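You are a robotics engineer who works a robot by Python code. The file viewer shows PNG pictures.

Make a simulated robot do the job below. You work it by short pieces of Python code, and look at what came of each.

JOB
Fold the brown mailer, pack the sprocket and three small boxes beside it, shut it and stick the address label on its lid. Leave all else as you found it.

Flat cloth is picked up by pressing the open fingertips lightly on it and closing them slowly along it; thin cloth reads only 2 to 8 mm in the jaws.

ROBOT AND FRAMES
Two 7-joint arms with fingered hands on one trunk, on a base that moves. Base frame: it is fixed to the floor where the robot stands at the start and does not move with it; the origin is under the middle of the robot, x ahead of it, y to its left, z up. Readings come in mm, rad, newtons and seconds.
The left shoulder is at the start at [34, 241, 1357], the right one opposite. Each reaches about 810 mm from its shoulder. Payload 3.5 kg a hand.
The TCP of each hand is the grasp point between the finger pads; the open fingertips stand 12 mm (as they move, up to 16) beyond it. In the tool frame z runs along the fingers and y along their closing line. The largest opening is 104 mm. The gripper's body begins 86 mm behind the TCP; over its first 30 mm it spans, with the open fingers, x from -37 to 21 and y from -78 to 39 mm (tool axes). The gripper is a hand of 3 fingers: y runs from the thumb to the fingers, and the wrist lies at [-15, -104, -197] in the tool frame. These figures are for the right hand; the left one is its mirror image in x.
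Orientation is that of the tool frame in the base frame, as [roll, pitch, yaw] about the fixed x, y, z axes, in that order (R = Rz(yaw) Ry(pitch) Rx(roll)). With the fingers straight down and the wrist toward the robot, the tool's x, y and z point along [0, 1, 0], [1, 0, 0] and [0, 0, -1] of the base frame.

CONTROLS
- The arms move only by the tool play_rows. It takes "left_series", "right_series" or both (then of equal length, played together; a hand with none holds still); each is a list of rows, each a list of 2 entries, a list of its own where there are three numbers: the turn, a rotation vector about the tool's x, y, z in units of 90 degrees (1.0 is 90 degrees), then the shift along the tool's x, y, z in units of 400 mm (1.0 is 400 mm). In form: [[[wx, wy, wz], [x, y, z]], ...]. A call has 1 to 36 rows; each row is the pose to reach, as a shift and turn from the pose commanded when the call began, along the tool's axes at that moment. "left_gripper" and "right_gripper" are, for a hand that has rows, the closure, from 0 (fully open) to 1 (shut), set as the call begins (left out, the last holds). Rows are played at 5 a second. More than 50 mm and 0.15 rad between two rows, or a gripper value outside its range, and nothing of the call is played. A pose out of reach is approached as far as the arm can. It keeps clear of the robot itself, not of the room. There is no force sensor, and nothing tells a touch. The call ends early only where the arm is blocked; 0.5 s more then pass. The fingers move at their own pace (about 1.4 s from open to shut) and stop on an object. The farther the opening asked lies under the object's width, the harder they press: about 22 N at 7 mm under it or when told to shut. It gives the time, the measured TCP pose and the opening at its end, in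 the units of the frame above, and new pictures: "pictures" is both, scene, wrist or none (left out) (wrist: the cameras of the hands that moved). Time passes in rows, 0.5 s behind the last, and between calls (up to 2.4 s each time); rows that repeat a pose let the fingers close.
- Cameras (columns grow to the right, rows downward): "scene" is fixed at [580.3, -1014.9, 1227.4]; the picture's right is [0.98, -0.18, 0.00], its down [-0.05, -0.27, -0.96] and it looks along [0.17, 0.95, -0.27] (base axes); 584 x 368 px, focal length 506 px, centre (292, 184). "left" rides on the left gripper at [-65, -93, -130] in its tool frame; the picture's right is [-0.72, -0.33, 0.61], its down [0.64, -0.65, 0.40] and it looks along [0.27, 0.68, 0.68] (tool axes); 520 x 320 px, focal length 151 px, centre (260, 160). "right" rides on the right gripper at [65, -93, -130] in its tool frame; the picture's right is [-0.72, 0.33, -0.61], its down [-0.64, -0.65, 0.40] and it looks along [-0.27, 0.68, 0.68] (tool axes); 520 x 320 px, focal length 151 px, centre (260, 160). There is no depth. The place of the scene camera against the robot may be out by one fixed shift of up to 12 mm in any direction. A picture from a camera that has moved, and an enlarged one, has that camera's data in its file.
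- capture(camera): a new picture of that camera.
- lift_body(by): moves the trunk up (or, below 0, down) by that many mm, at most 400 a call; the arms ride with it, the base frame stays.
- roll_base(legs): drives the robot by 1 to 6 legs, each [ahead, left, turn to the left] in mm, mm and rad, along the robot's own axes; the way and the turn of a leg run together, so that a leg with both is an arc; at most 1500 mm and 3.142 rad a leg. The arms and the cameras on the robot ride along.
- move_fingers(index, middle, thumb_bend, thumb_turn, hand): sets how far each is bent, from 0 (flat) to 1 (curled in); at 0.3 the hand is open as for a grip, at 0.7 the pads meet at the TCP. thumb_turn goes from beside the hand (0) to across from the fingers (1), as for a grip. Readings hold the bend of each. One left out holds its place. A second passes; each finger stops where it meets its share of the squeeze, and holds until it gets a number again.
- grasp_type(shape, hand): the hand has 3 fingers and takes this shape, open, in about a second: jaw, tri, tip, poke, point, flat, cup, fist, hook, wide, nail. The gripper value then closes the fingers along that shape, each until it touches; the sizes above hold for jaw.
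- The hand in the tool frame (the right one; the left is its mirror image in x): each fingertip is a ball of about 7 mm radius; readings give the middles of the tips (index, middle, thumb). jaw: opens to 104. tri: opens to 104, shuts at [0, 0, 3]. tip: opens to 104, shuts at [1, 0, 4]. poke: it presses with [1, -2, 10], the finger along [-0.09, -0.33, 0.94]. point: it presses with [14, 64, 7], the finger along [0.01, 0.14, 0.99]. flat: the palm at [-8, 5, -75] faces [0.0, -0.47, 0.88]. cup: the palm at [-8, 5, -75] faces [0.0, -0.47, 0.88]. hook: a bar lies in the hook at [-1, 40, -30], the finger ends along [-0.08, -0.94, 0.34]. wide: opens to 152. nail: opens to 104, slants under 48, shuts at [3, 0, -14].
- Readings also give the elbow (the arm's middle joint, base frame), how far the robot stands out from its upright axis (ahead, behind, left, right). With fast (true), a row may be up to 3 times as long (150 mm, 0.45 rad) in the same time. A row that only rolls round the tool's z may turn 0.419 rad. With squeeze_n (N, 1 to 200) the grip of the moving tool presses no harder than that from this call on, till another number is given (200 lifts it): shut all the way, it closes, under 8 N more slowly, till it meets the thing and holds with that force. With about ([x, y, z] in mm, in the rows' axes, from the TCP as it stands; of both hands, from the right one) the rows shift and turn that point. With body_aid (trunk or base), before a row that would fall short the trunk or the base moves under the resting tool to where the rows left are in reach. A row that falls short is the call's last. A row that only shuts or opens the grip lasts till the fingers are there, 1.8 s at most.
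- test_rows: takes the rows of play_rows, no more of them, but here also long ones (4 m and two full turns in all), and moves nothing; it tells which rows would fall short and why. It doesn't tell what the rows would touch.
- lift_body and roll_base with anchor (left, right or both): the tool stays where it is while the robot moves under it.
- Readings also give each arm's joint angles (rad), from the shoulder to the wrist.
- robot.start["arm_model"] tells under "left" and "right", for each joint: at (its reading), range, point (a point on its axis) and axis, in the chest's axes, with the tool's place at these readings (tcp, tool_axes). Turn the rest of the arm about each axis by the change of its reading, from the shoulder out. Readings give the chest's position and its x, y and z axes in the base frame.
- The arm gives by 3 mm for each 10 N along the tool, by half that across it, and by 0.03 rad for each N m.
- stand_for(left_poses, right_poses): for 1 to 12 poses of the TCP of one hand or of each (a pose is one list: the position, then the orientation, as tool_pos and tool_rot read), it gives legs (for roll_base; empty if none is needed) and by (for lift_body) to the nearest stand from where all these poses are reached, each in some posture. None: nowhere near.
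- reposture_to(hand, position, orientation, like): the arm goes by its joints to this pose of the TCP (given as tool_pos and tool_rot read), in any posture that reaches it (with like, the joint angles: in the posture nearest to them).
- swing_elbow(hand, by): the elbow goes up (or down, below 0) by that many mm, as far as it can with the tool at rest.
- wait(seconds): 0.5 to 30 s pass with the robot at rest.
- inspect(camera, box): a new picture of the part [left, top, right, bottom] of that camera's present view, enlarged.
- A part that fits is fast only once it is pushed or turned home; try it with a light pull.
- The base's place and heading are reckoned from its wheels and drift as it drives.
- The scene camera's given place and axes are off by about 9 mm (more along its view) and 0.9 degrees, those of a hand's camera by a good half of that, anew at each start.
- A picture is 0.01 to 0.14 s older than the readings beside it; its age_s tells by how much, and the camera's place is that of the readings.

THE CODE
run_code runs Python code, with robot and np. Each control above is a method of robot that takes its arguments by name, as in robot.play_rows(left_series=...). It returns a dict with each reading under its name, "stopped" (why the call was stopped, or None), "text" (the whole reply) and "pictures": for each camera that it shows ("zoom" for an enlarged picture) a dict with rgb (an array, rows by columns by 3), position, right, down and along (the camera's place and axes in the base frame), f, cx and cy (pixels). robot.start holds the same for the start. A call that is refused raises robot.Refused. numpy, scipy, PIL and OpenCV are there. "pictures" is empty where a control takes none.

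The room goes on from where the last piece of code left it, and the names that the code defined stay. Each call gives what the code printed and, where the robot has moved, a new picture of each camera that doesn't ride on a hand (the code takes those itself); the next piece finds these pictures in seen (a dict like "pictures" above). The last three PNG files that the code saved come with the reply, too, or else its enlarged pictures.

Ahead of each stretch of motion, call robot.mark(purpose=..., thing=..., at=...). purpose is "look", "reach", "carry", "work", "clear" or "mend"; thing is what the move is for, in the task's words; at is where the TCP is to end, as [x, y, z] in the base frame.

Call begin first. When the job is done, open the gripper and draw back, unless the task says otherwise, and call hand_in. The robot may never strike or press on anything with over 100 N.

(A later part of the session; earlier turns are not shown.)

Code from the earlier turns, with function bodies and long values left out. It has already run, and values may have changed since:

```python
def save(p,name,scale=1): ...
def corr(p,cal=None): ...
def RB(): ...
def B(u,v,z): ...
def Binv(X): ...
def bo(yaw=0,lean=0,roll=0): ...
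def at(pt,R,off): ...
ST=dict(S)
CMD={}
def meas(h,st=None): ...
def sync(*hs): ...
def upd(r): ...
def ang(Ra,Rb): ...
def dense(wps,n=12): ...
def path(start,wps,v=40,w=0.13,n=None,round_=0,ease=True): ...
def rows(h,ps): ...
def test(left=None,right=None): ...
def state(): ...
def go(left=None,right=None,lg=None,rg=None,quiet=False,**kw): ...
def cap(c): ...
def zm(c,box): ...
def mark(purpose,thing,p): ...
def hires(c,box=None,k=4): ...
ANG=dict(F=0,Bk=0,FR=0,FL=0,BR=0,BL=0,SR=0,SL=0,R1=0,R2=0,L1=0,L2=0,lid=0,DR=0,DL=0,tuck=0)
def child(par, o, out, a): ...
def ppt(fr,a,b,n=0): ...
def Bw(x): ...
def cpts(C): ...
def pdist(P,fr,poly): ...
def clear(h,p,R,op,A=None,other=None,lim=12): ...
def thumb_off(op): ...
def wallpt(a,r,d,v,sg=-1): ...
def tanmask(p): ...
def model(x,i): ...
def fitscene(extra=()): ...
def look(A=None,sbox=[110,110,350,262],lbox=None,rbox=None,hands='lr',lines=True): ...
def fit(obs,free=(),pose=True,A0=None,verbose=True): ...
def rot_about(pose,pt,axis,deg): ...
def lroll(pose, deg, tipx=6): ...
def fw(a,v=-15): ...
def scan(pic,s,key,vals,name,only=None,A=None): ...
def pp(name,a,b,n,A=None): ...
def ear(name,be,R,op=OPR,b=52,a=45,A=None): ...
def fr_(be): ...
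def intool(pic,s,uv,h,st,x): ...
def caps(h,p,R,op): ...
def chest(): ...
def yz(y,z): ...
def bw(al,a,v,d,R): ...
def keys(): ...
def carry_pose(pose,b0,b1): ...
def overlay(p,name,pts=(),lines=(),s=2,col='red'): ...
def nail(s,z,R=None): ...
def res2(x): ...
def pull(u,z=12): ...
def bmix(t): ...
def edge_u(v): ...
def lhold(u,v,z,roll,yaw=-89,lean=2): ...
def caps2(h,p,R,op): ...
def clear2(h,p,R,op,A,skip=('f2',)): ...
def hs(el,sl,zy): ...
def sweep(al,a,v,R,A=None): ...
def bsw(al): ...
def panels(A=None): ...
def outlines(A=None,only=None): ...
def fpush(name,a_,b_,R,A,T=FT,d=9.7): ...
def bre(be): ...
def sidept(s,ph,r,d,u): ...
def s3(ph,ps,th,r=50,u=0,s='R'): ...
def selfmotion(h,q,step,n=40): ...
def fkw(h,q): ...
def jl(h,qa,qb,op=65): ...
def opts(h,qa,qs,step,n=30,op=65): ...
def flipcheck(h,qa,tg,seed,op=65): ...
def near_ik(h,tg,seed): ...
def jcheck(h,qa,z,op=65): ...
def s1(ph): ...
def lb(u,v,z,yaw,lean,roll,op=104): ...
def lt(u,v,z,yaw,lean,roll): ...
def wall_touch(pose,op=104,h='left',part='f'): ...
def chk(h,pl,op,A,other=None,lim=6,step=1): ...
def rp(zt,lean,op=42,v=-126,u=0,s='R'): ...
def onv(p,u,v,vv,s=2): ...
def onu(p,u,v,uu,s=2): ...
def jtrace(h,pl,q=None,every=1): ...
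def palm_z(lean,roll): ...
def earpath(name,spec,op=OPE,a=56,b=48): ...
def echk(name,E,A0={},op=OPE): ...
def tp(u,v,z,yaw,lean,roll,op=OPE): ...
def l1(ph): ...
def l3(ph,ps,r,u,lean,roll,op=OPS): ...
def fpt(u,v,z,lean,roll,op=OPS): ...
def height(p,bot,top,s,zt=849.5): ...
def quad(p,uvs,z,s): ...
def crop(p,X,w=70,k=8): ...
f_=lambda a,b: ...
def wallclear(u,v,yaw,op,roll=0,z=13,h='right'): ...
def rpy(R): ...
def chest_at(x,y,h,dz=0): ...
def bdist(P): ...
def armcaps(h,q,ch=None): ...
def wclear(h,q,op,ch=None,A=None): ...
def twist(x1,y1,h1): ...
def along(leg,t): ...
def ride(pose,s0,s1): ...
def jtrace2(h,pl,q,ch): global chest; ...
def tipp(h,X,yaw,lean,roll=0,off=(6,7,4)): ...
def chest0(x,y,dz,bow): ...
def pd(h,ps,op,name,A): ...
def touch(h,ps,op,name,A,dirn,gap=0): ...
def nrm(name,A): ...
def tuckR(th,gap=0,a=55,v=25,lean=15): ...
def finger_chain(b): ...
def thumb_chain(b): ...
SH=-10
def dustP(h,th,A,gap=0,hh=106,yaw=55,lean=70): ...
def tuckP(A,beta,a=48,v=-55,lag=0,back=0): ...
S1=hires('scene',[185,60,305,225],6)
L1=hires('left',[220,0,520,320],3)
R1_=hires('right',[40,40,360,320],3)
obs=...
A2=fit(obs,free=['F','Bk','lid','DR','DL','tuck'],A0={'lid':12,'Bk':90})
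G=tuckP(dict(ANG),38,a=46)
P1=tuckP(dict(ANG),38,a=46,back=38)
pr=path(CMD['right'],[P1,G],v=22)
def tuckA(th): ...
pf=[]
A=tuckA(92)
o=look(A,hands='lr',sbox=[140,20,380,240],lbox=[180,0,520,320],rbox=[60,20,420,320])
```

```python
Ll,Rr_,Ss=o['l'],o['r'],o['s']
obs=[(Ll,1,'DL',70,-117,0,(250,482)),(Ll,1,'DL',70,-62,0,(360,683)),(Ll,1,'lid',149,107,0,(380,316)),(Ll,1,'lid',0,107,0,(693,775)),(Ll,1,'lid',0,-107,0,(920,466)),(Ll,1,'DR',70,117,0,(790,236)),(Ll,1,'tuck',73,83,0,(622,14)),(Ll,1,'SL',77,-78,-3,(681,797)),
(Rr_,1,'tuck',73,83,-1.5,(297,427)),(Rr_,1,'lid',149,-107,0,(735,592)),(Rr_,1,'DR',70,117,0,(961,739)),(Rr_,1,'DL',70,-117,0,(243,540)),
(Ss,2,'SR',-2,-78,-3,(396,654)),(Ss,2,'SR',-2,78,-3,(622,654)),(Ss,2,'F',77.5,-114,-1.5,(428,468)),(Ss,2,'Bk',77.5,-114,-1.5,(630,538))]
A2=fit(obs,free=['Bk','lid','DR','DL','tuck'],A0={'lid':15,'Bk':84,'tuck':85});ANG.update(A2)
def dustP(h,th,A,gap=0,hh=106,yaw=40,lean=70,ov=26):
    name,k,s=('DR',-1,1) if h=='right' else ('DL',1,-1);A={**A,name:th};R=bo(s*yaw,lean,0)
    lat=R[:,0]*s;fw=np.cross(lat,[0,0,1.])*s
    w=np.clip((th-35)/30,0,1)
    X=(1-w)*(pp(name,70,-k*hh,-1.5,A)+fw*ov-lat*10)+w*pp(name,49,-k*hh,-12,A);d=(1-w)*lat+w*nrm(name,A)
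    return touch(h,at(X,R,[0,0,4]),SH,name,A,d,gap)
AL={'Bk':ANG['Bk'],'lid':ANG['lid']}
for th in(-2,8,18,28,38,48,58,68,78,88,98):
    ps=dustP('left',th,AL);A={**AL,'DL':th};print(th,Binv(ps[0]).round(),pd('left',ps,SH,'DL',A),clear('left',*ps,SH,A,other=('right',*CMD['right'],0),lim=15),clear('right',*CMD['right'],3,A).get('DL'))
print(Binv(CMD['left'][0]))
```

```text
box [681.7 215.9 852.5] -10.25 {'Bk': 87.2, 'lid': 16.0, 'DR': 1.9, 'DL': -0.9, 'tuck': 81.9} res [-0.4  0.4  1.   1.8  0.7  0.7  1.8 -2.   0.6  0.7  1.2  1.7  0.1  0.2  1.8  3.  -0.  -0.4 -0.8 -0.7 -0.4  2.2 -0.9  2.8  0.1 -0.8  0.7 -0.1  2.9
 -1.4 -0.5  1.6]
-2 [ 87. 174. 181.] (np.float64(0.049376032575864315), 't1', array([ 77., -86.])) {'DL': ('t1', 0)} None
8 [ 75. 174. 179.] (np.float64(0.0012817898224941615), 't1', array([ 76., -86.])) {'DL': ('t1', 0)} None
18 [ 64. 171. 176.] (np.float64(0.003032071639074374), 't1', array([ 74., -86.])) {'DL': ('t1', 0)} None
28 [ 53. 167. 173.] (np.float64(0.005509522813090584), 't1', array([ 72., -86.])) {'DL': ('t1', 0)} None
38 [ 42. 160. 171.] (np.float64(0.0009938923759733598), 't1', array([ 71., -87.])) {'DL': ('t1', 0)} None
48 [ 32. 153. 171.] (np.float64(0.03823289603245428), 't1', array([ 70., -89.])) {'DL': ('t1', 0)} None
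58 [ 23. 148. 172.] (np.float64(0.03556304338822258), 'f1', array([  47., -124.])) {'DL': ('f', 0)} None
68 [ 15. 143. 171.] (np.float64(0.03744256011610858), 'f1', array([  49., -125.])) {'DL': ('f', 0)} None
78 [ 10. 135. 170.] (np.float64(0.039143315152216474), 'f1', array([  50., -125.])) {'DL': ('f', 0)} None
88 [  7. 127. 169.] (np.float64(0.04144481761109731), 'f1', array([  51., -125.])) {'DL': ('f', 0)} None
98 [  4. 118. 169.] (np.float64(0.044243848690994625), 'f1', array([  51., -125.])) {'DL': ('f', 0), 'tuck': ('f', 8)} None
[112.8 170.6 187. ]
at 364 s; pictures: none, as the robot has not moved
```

```python
thl=[-2,3,10,18,27,36,45,54,63,72,81,89,95,99]
lid0=ANG['lid'];pL=[];pr=[];c0=pp('lid',149,0,0)
for i,th in enumerate(thl):
    AL={'Bk':ANG['Bk'],'lid':lid0-6*min(1,(i+1)/6)}
    pL.append(dustP('left',th,AL));pr.append((CMD['right'][0]+pp('lid',149,0,0,AL)-c0,CMD['right'][1]))
print([Binv(p).round().tolist() for p,R in pL]);test(pL,pr)
mark('work','fold the left side flap of the lid',pL[-1][0])
go(pL,pr)
A={**AL,'DL':99,'tuck':88}
o=look(A,hands='lr',sbox=[140,20,380,240],lbox=[180,0,520,320],rbox=[0,20,420,320])
```

```text
[[89.0, 174.0, 182.0], [84.0, 174.0, 181.0], [78.0, 173.0, 180.0], [70.0, 170.0, 179.0], [61.0, 166.0, 178.0], [54.0, 161.0, 178.0], [44.0, 155.0, 177.0], [37.0, 151.0, 178.0], [30.0, 147.0, 178.0], [24.0, 141.0, 177.0], [19.0, 133.0, 177.0], [16.0, 126.0, 176.0], [15.0, 120.0, 176.0], [14.0, 117.0, 176.0]]
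every row is in reach
left fingertips at the last pose, as now bent (base frame): [[713.0, 321.0, 1029.0], [726.0, 334.0, 1028.0], [717.0, 330.0, 1027.0]]
right fingertips at the last pose, as now bent (base frame): [[689.0, 162.0, 1077.0], [701.0, 152.0, 1077.0], [693.0, 156.0, 1065.0]]
left box [ 12.9 118.5 176.6] err [-1.   2.1  0.5] rot 0.3 open 0.0 tips [[7.8, 109.9, 172.7], [20.8, 126.1, 176.2], [13.1, 118.3, 181.1]]
right box [ 18.6 -57.  222.2] err [-0.6  1.9  1.8] rot 0.7 open 0.0 tips [[16.5, -51.9, 226.0], [31.2, -60.1, 227.4], [22.2, -56.6, 215.1]]
at 367 s; pictures: scene, c.png, a.png, b.png
```

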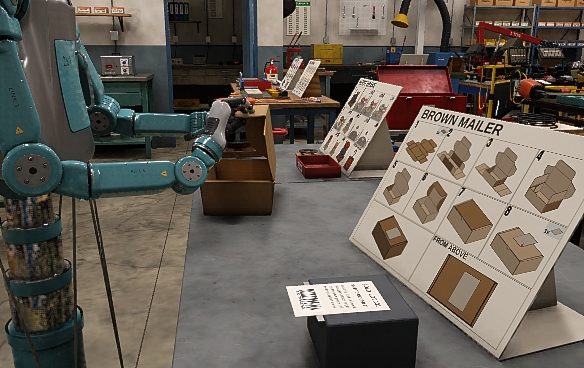

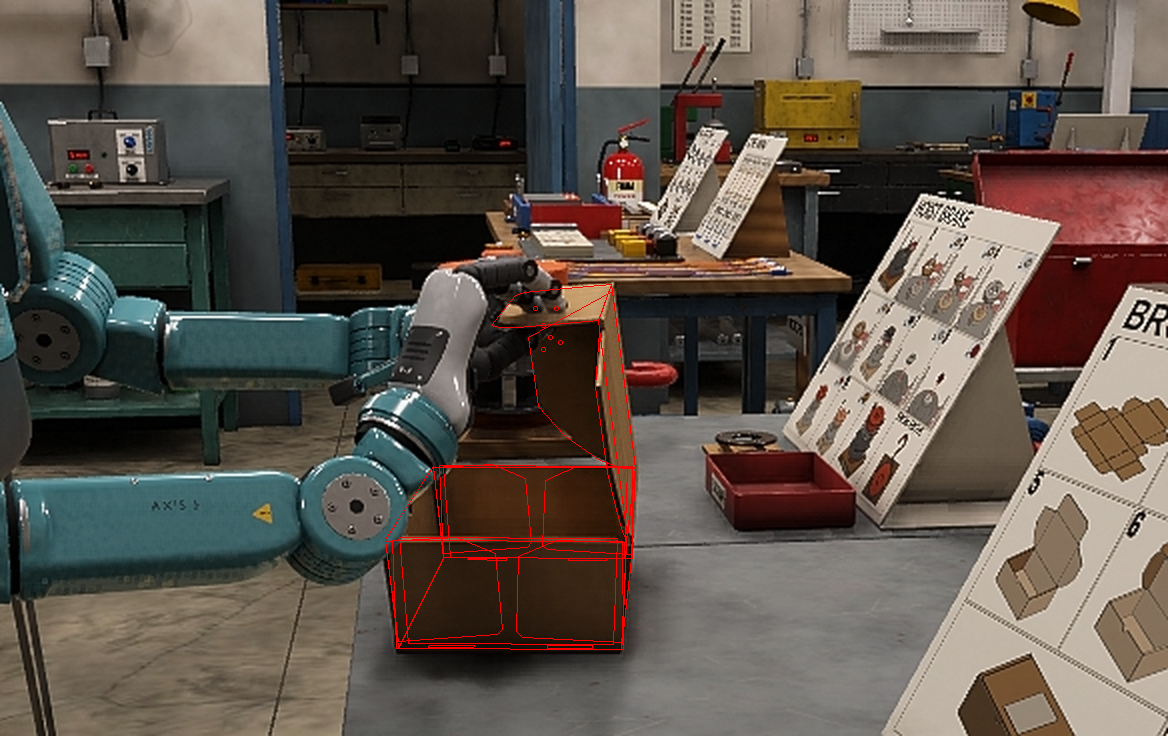

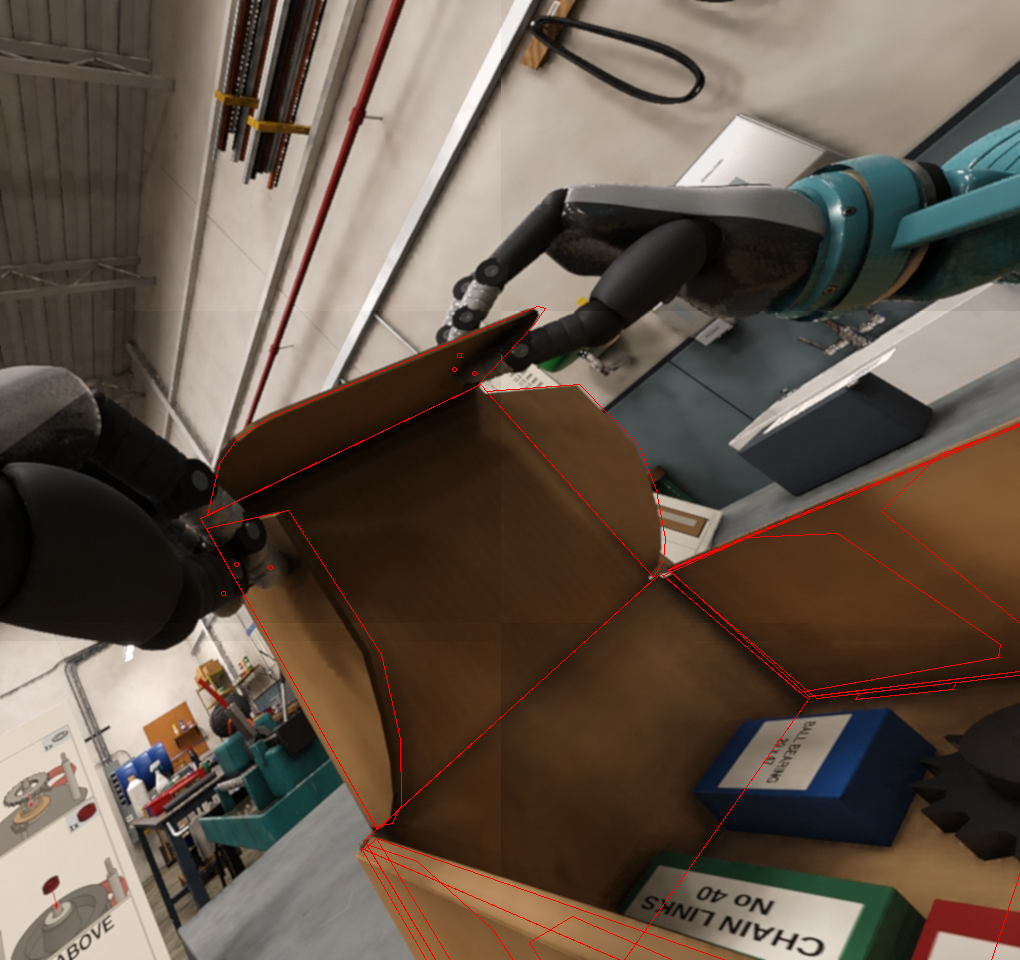

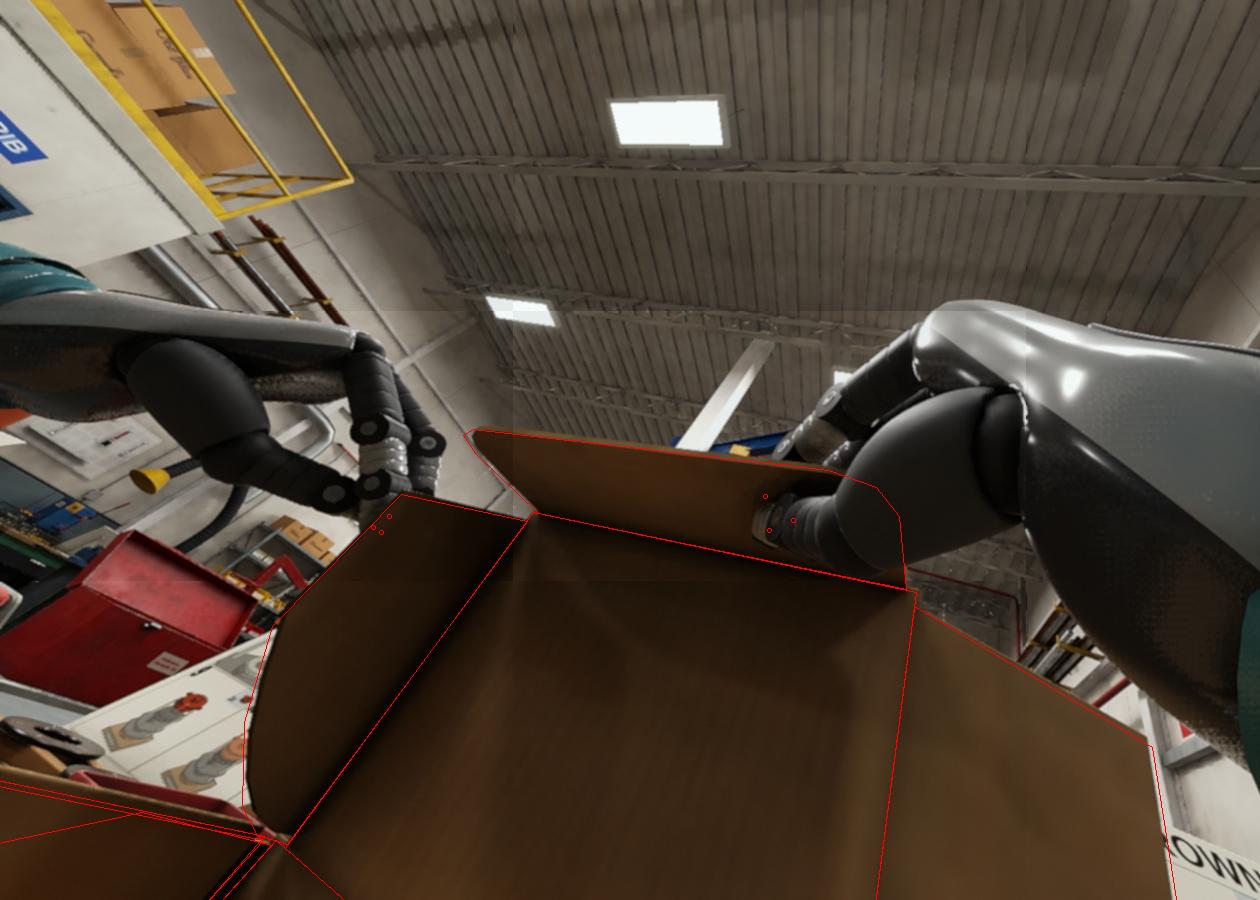

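```python
print(ST['left_fingertips'],ST['right_fingertips'])
ANG.update(lid=10.5,DL=97,tuck=88)
AE={'Bk':88,'lid':11,'tuck':56,'DL':64,'DR':2}
p0,Rp=CMD['right']
W1=(p0+Rp@[0,12,-22],Rp);W2=(p0+Rp@[0,18,-68],Rp)
pr1=[CMD['right']]+path(CMD['right'],[W1,W2],v=25)
pL1=path(CMD['left'],[dustP('left',80,AE),dustP('left',66,AE)],n=3)
D0R=dustP('right',2,AE,gap=10);print(Binv(D0R[0]))
pr2=path(W2,[(B(15,-195,205),D0R[1]),(B(75,-206,186),D0R[1]),D0R],v=32,round_=4)
for b in pr1[1:]: print(Binv(b[0]).round(),clear('right',*b,66,AE,lim=15))
for i,b in enumerate(pr2): print(Binv(b[0]).round(),clear('right',*b,max(-10,66-15*i),AE,lim=15))
test(pL1,pr1+pr2)
```

```text
[[-9.8, -3.1, 2.8], [10.9, 0.0, 1.2], [0.0, 4.3, -1.3]] [[4.8, 3.8, 2.8], [-11.9, 5.2, 5.1], [-2.6, -7.1, 2.5]]
[  94.6 -181.   181.9]
[ 13. -67. 226.] {'tuck': ('f', 8)}
[ -0. -85. 234.] {'tuck': ('f', 10)}
[ -14. -103.  237.] {}
[ -22. -113.  239.] {}
[ -16. -124.  234.] {}
[  -6. -147.  225.] {}
[   4. -170.  215.] {}
[  14. -193.  206.] {}
[  39. -199.  197.] {}
[  65. -204.  189.] {'DR': ('f', 13)}
[  86. -192.  184.] {}
[  95. -181.  182.] {'DR': ('t1', 10)}
every row is in reach
left fingertips at the last pose, as now bent (base frame): [[723.0, 349.0, 1025.0], [740.0, 362.0, 1027.0], [730.0, 356.0, 1032.0]]
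right fingertips at the last pose, as now bent (base frame): [[744.0, 28.0, 1037.0], [755.0, 15.0, 1037.0], [744.0, 20.0, 1026.0]]
at 367 s; pictures: scene
```

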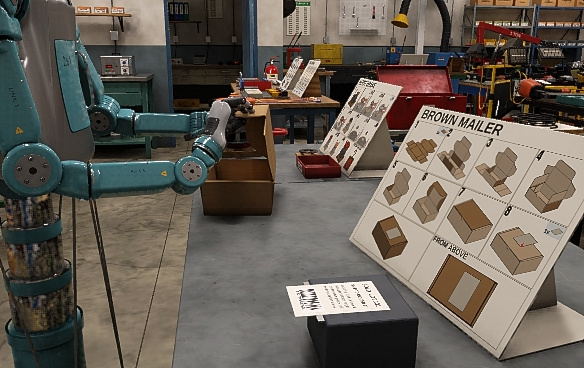

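```python
SH=4
pL1=path(CMD['left'],[dustP('left',80,AE),dustP('left',65,AE)],n=3)
mark('clear','left side flap of the lid',pL1[-1][0])
go(left=pL1,lg=0.95,quiet=True)
D0R=dustP('right',2,AE,gap=10)
pr2=path(W2,[(B(15,-195,205),D0R[1]),(B(75,-208,186),D0R[1]),D0R],v=32,round_=4)
mark('reach','right side flap of the lid',D0R[0])
go(right=pr1,rg=0.36,quiet=True)
go(right=pr2,rg=0.95)
print(ST['left_fingertips'],ST['right_fingertips'])
o=look(AE,hands='lr',sbox=[140,20,380,240],lbox=[180,0,520,320],rbox=[0,20,420,320])
```

```text
left box [ 23.5 145.  175.5] err [ 0.3 -0.1 -0.7] rot 0.3 open 3.3 tips [[22.5, 136.7, 178.6], [32.7, 152.8, 178.8], [23.9, 146.1, 180.2]]
right box [  95.5 -180.6  181.9] err [0.8 0.6 0. ] rot 0.2 open 4.4 tips [[97.8, -171.2, 188.5], [107.9, -184.6, 188.4], [95.0, -182.2, 170.4]]
[[-7.0, 4.4, 3.2], [11.9, 3.8, 0.7], [1.1, 4.3, -2.0]] [[5.7, 8.8, 5.1], [-11.0, 8.5, 4.2], [-0.9, -11.3, 2.6]]
at 374 s; pictures: scene, c.png, a.png, b.png
```

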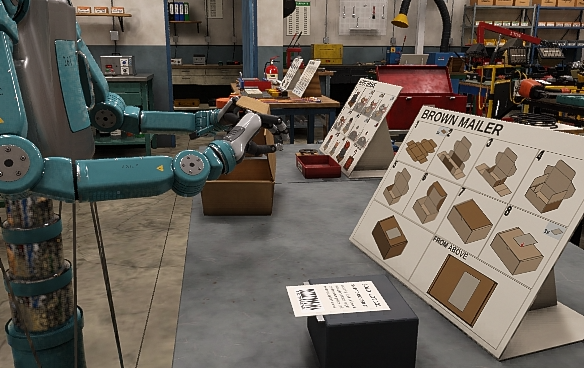

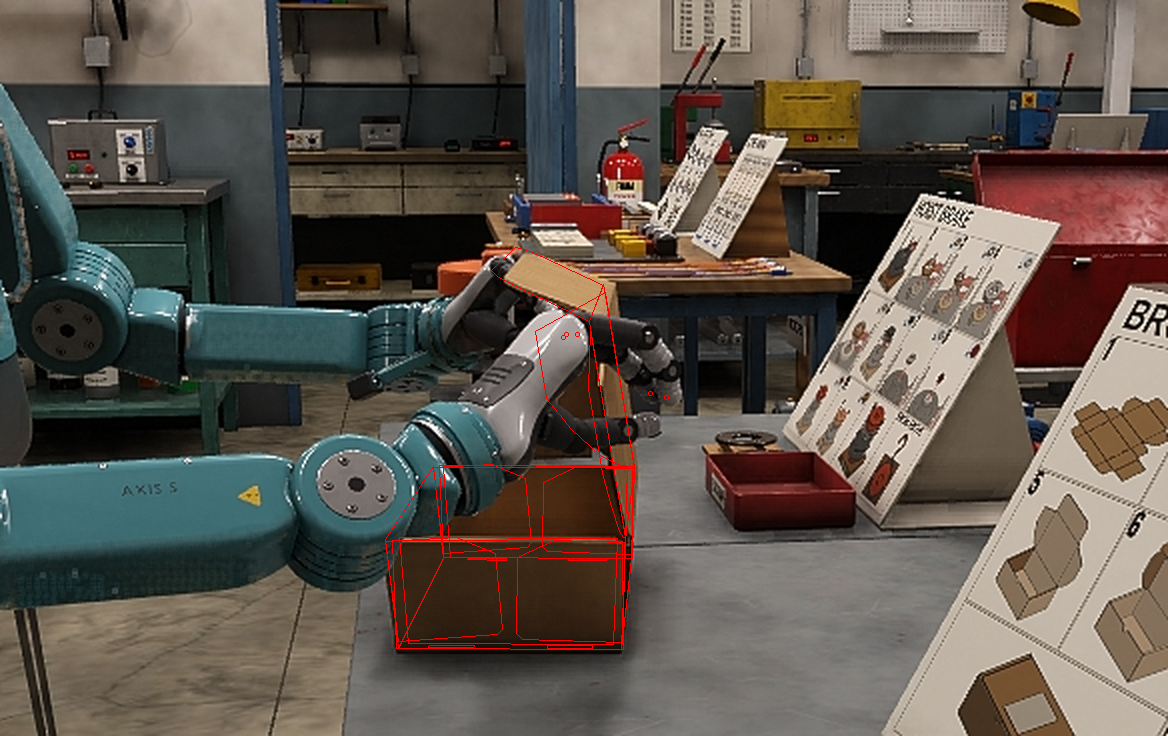

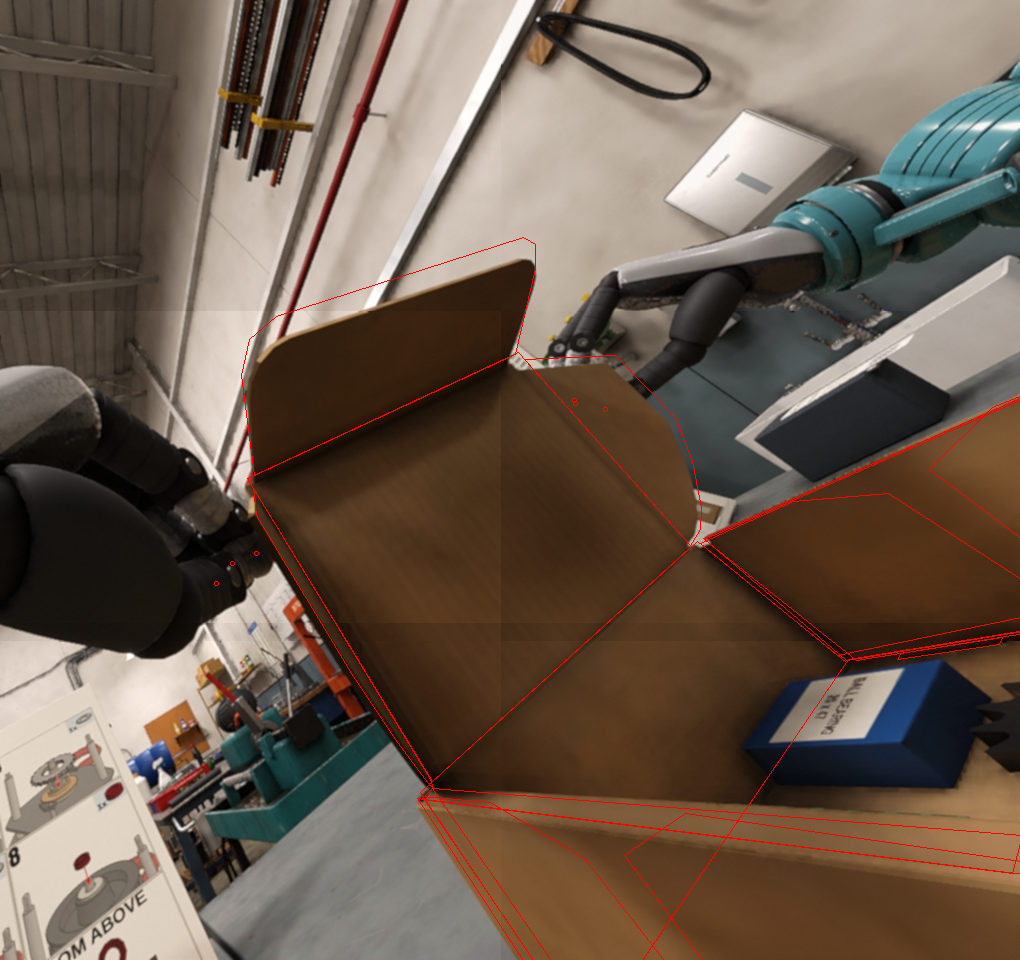

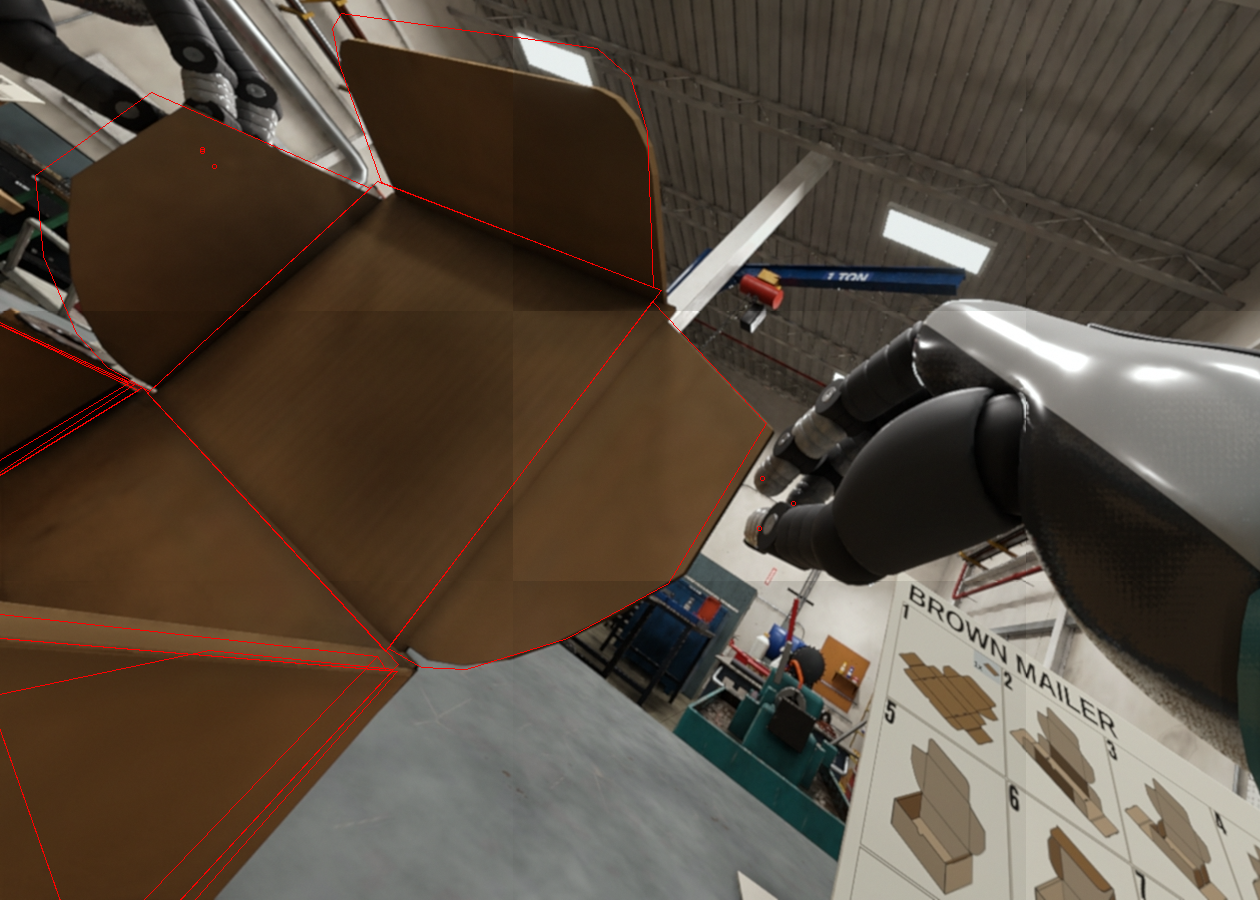

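```python
Ll,Rr_,Ss=o['l'],o['r'],o['s']
obs=[(Ll,1,'lid',149,107,0,(251,481)),(Ll,1,'lid',149,-107,0,(512,361)),(Ll,1,'lid',0,107,0,(430,785)),(Ll,1,'lid',0,-107,0,(691,546)),(Ll,1,'DR',70,117,0,(607,365)),(Ll,1,'tuck',73,-83,0,(524,260)),(Ll,1,'SL',77,-78,-3,(419,803)),
(Rr_,1,'tuck',73,83,-1.5,(349,40)),(Rr_,1,'tuck',73,-83,-1.5,(597,89)),(Rr_,1,'lid',149,-107,0,(673,306)),(Rr_,1,'lid',149,107,0,(393,193)),(Rr_,1,'DR',70,117,0,(773,431)),(Rr_,1,'DR',70,62,0,(684,575)),(Rr_,1,'DL',70,-117,0,(185,107)),(Rr_,1,'DL',70,-62,0,(71,180)),(Rr_,1,'lid',0,-107,0,(405,649)),(Rr_,1,'lid',0,107,0,(156,390)),(Rr_,1,'SR',77,78,-3,(417,670)),
(Ss,2,'SR',-2,-78,-3,(397,654)),(Ss,2,'SR',-2,78,-3,(624,654))]
A2=fit(obs,free=['Bk','lid','DR','DL','tuck'],A0=AE);ANG.update(A2)
print(pd('left',meas('left'),-6,'DL',None),pd('right',meas('right'),4,'DR',None))
b0,l0=ANG['Bk'],ANG['lid']
thr=[ANG['DR'],5,10,16,23,31,40,50,60,70,79,87,93,97]
pr=[];pL=[]
for th in thr:
    AL={'Bk':np.interp(th,[ANG['DR'],12],[b0,b0+1.5]),'lid':np.interp(th,[ANG['DR'],12,35,60],[l0,l0+3,l0+3,l0])}
    SH=4;pr.append(dustP('right',th,AL));SH=-4;pL.append(dustP('left',np.interp(th,[ANG['DR'],10,23,97],[70,80,93,97]),AL))
    print(th,Binv(pr[-1][0]).round(),Binv(pL[-1][0]).round(),pd('right',pr[-1],4,'DR',{**AL,'DR':th}))
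test(pL,pr)
```

```text
box [682.6 214.1 852.5] -9.87 {'Bk': 87.5, 'lid': 8.3, 'DR': 3.4, 'DL': 60.0, 'tuck': 65.5} res [-2.4  2.5 -2.6  2.2  1.5 -2.7 -2.   1.4 -0.7 -1.8  0.8 -2.4 -2.7 -0.6 -1.1 -1.6  2.3 -1.4  0.4  1.6  1.2  3.   0.3  1.6 -2.   4.1  0.2  2.5 -3.4
  2.8 -4.6  2.3 -3.9  4.6 -2.6  4.3  1.1 -0.   1.3  0.3]
(np.float64(-6.416600543342582), 'f1', array([  58., -124.])) (np.float64(5.79337367921311), 't1', array([84., 83.]))
3.4 [  93. -173.  182.] [ 27. 142. 179.] (np.float64(0.03963666233736696), 't1', array([78., 83.]))
5 [  89. -173.  182.] [ 23. 140. 178.] (np.float64(0.04099122666310784), 't1', array([78., 83.]))
10 [  78. -173.  180.] [ 14. 134. 175.] (np.float64(0.04804021773340317), 't1', array([78., 83.]))
16 [  68. -172.  178.] [ 10. 129. 173.] (np.float64(0.0021028696605220887), 't1', array([77., 83.]))
23 [  60. -169.  177.] [  8. 123. 173.] (np.float64(0.049160765892619196), 't1', array([76., 83.]))
31 [  52. -165.  175.] [  7. 122. 173.] (np.float64(0.04715034582041966), 't1', array([75., 83.]))
40 [  43. -159.  175.] [  8. 122. 173.] (np.float64(0.04654561616959363), 't1', array([73., 83.]))
50 [  35. -152.  176.] [ 10. 121. 175.] (np.float64(0.04974828383420693), 'f1', array([ 44., 128.]))
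60 [  29. -148.  178.] [ 12. 121. 176.] (np.float64(0.022757630900709813), 'f1', array([ 47., 130.]))
70 [  22. -142.  177.] [ 12. 120. 176.] (np.float64(0.03871660701064261), 'f2', array([ 47., 113.]))
79 [  17. -135.  177.] [ 12. 120. 176.] (np.float64(0.03606189876725541), 'f2', array([ 48., 113.]))
87 [  14. -129.  176.] [ 12. 120. 176.] (np.float64(0.035105153091216756), 'f2', array([ 49., 113.]))
93 [  13. -124.  176.] [ 12. 119. 176.] (np.float64(0.03516873066226811), 'f2', array([ 50., 113.]))
97 [  12. -120.  176.] [ 12. 119. 176.] (np.float64(0.03525094553163388), 'f2', array([ 50., 113.]))
every row is in reach
left fingertips at the last pose, as now bent (base frame): [[713.0, 323.0, 1032.0], [725.0, 337.0, 1031.0], [715.0, 332.0, 1032.0]]
right fingertips at the last pose, as now bent (base frame): [[678.0, 104.0, 1035.0], [685.0, 89.0, 1035.0], [673.0, 94.0, 1017.0]]
at 374 s; pictures: scene
```

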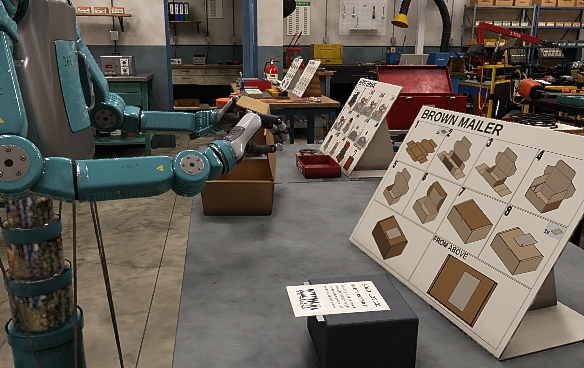

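```python
mark('work','fold the side flaps of the lid',pr[-1][0])
go(pL[:7],pr[:7])
A={'Bk':b0+1.5,'lid':l0+2.5,'DR':40,'DL':94}
o=look(A,hands='lr',sbox=[140,20,380,240],lbox=[180,0,520,320],rbox=[0,20,420,320])
```

```text
left box [  7.9 123.7 173.6] err [-0.2  1.8  0.2] rot 0.1 open 3.3 tips [[6.8, 115.4, 176.6], [17.0, 131.5, 176.9], [8.3, 124.8, 178.3]]
right box [  43.1 -158.4  174.8] err [-0.3  0.6 -0.4] rot 0.2 open 4.3 tips [[45.0, -149.3, 181.9], [55.4, -162.4, 181.4], [42.7, -159.8, 163.9]]
at 375 s; pictures: scene, c.png, a.png, b.png
```

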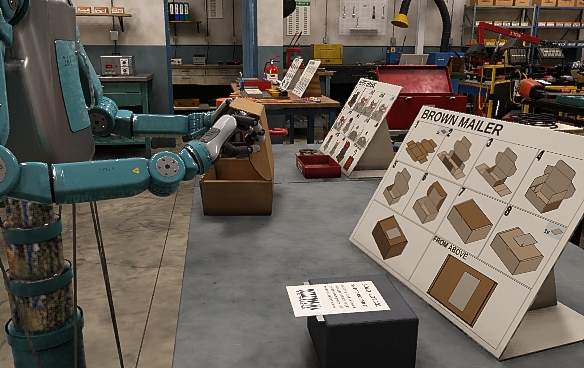

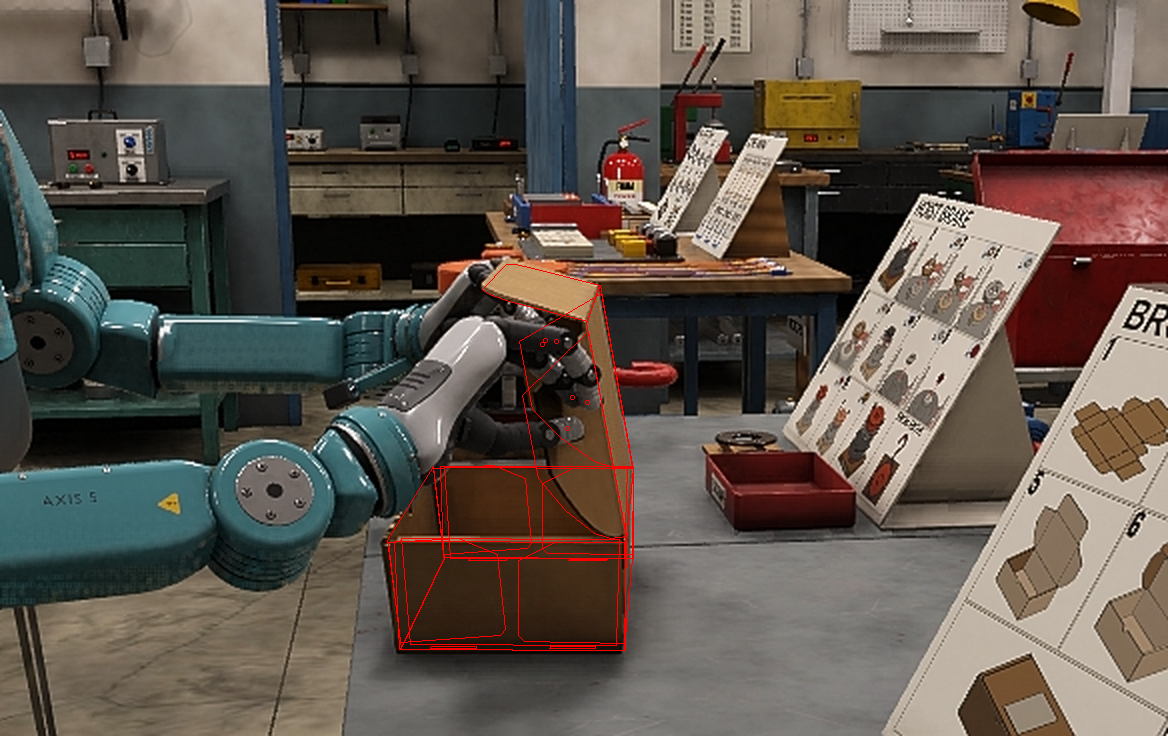

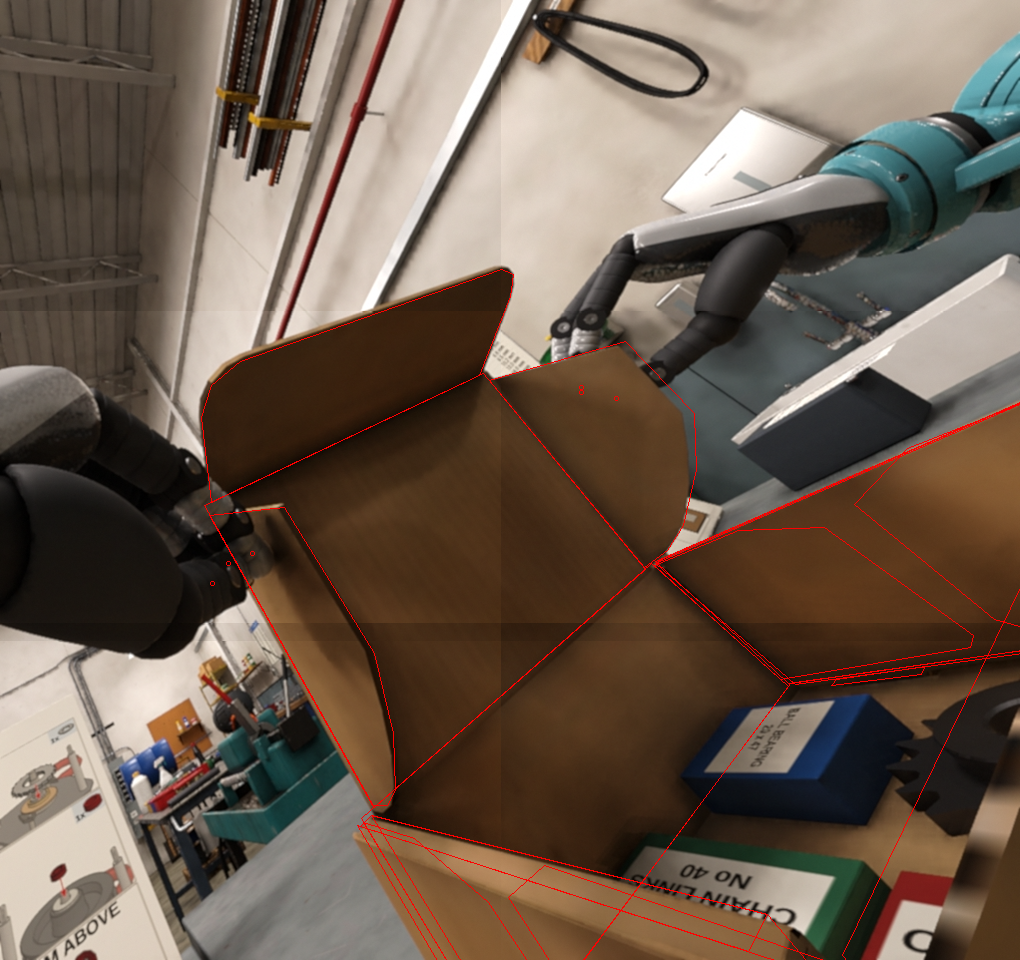

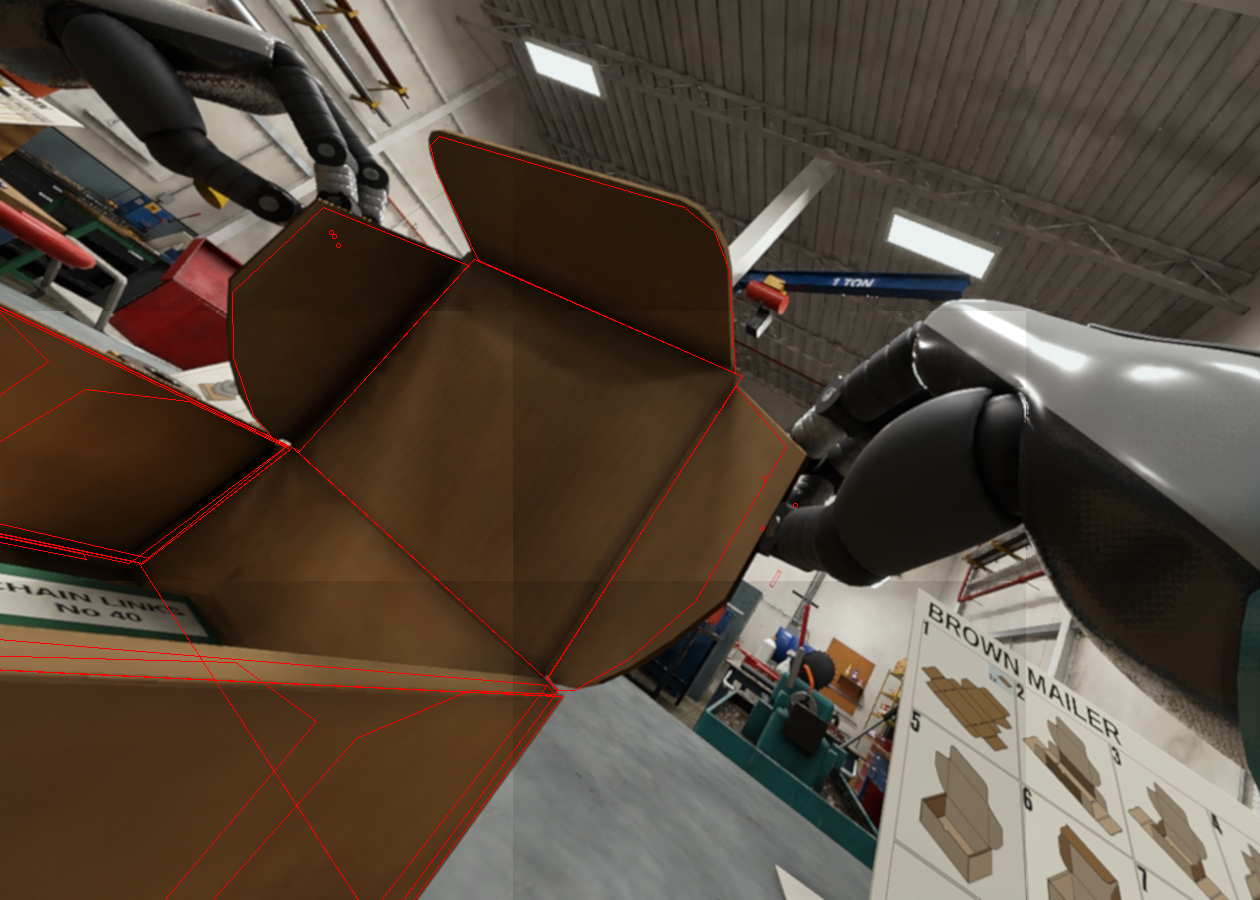

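```python
go(pL[7:],pr[7:])
A={'Bk':b0+1.5,'lid':l0,'DR':97,'DL':97}
o=look(A,hands='lr',sbox=[140,20,380,240],lbox=[180,0,520,320],rbox=[0,20,420,320])
```

```text
left box [ 12.3 121.6 174.3] err [ 0.9  2.5 -1.8] rot 0.2 open 3.3 tips [[11.2, 113.3, 177.4], [21.5, 129.5, 177.6], [12.7, 122.7, 179.0]]
right box [  11.3 -122.4  175.5] err [-0.8 -2.2 -0.6] rot 0.2 open 4.5 tips [[12.6, -114.4, 182.3], [23.6, -126.4, 182.1], [10.5, -122.4, 165.3]]
at 377 s; pictures: scene, c.png, a.png, b.png
```

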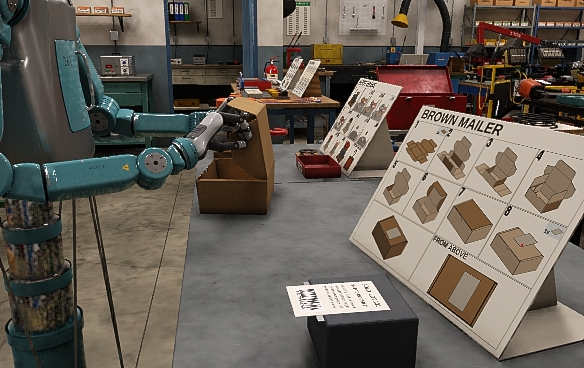

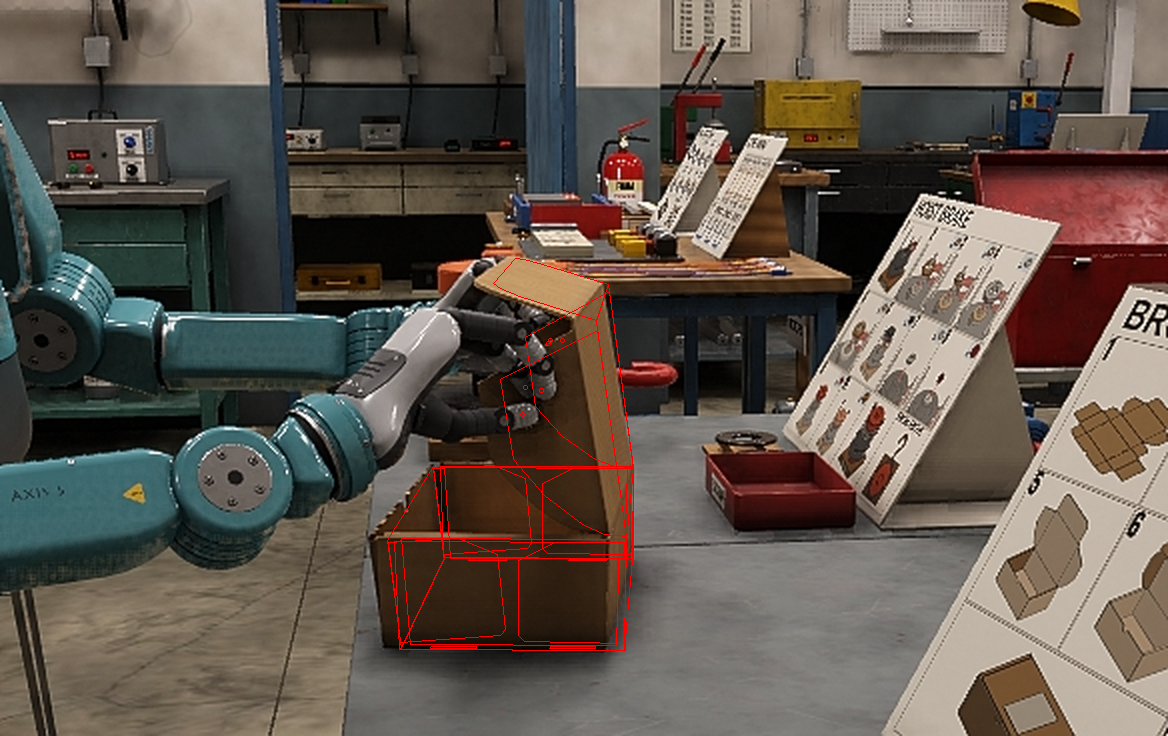

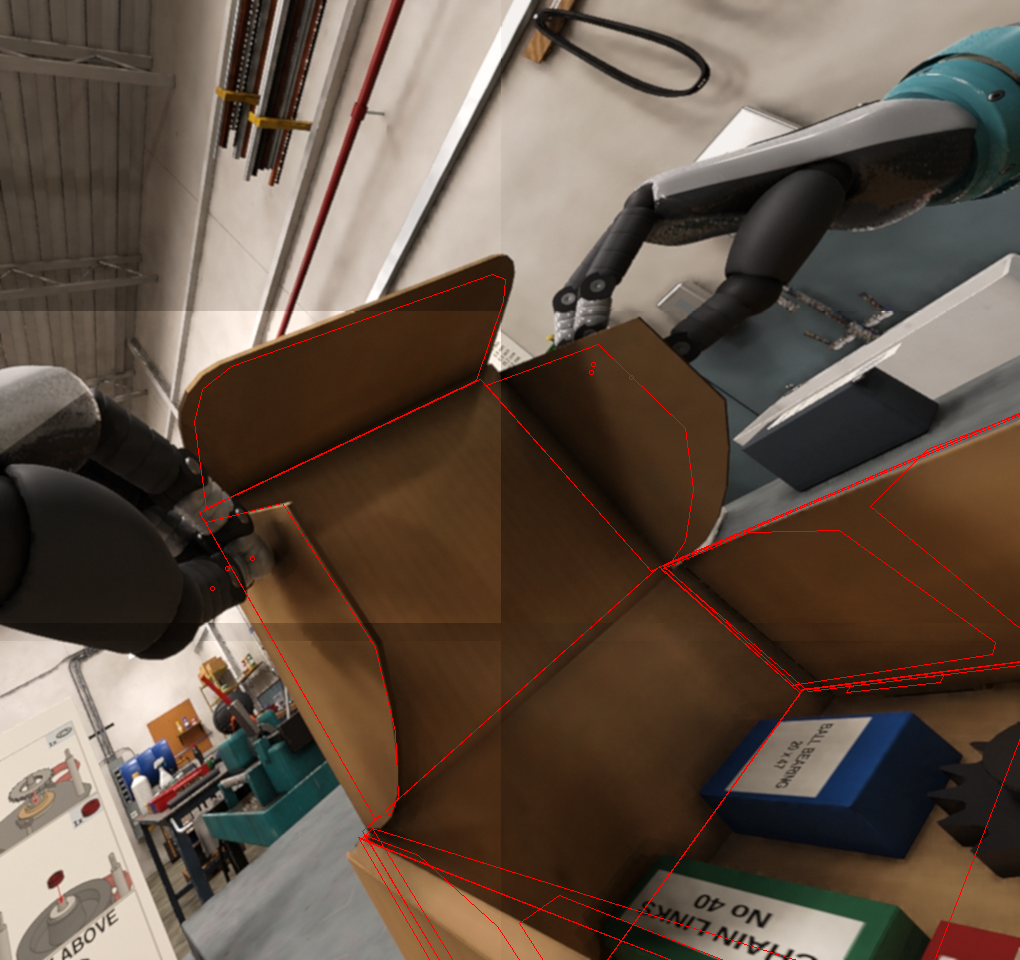

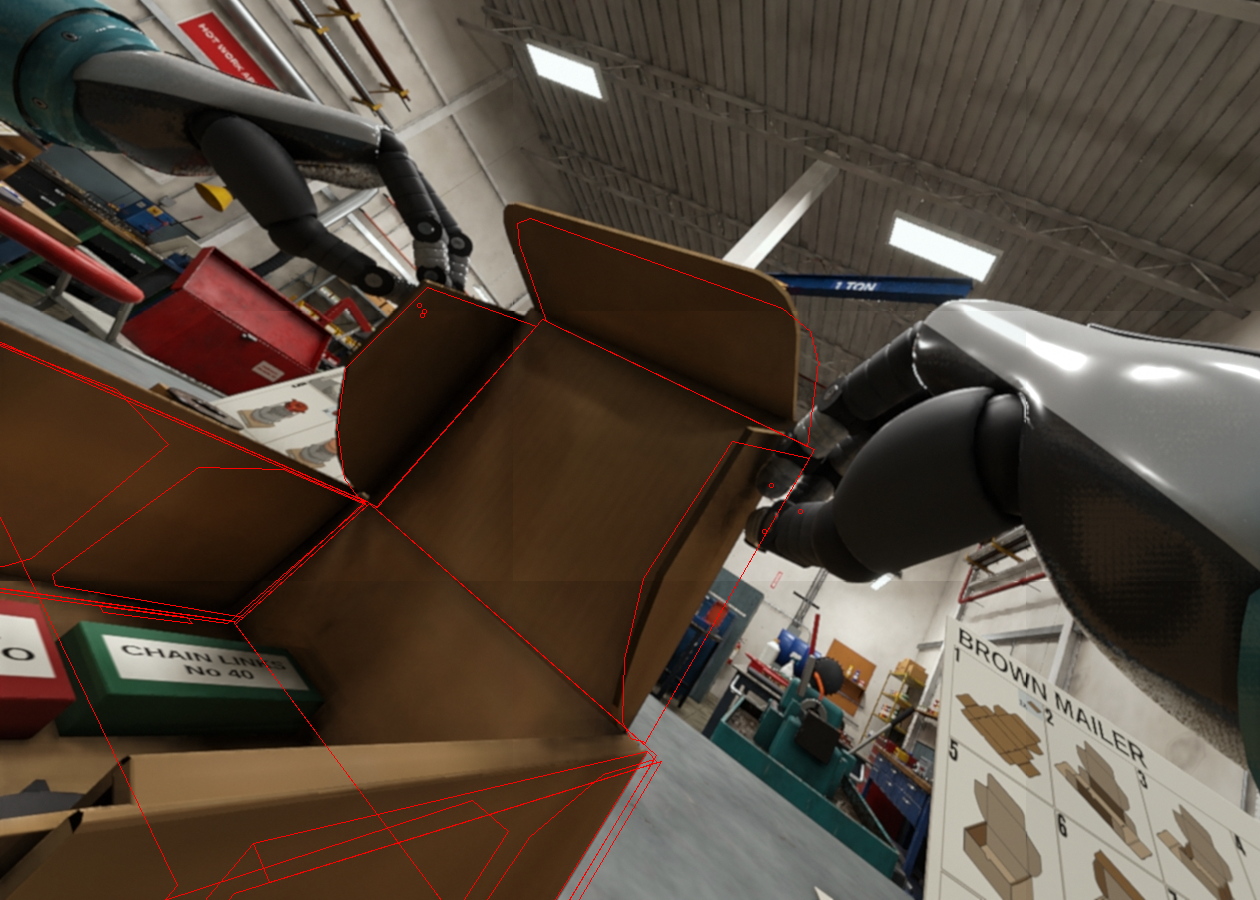

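```python
S1=hires('scene',[185,80,295,225],6);save(S1,'c.png',1)
L1=hires('left',[220,60,520,320],4);save(L1,'a.png',1)
R1_=hires('right',[0,70,300,320],4);save(R1_,'b.png',1)
```

```text
at 377 s; pictures: c.png, a.png, b.png
```

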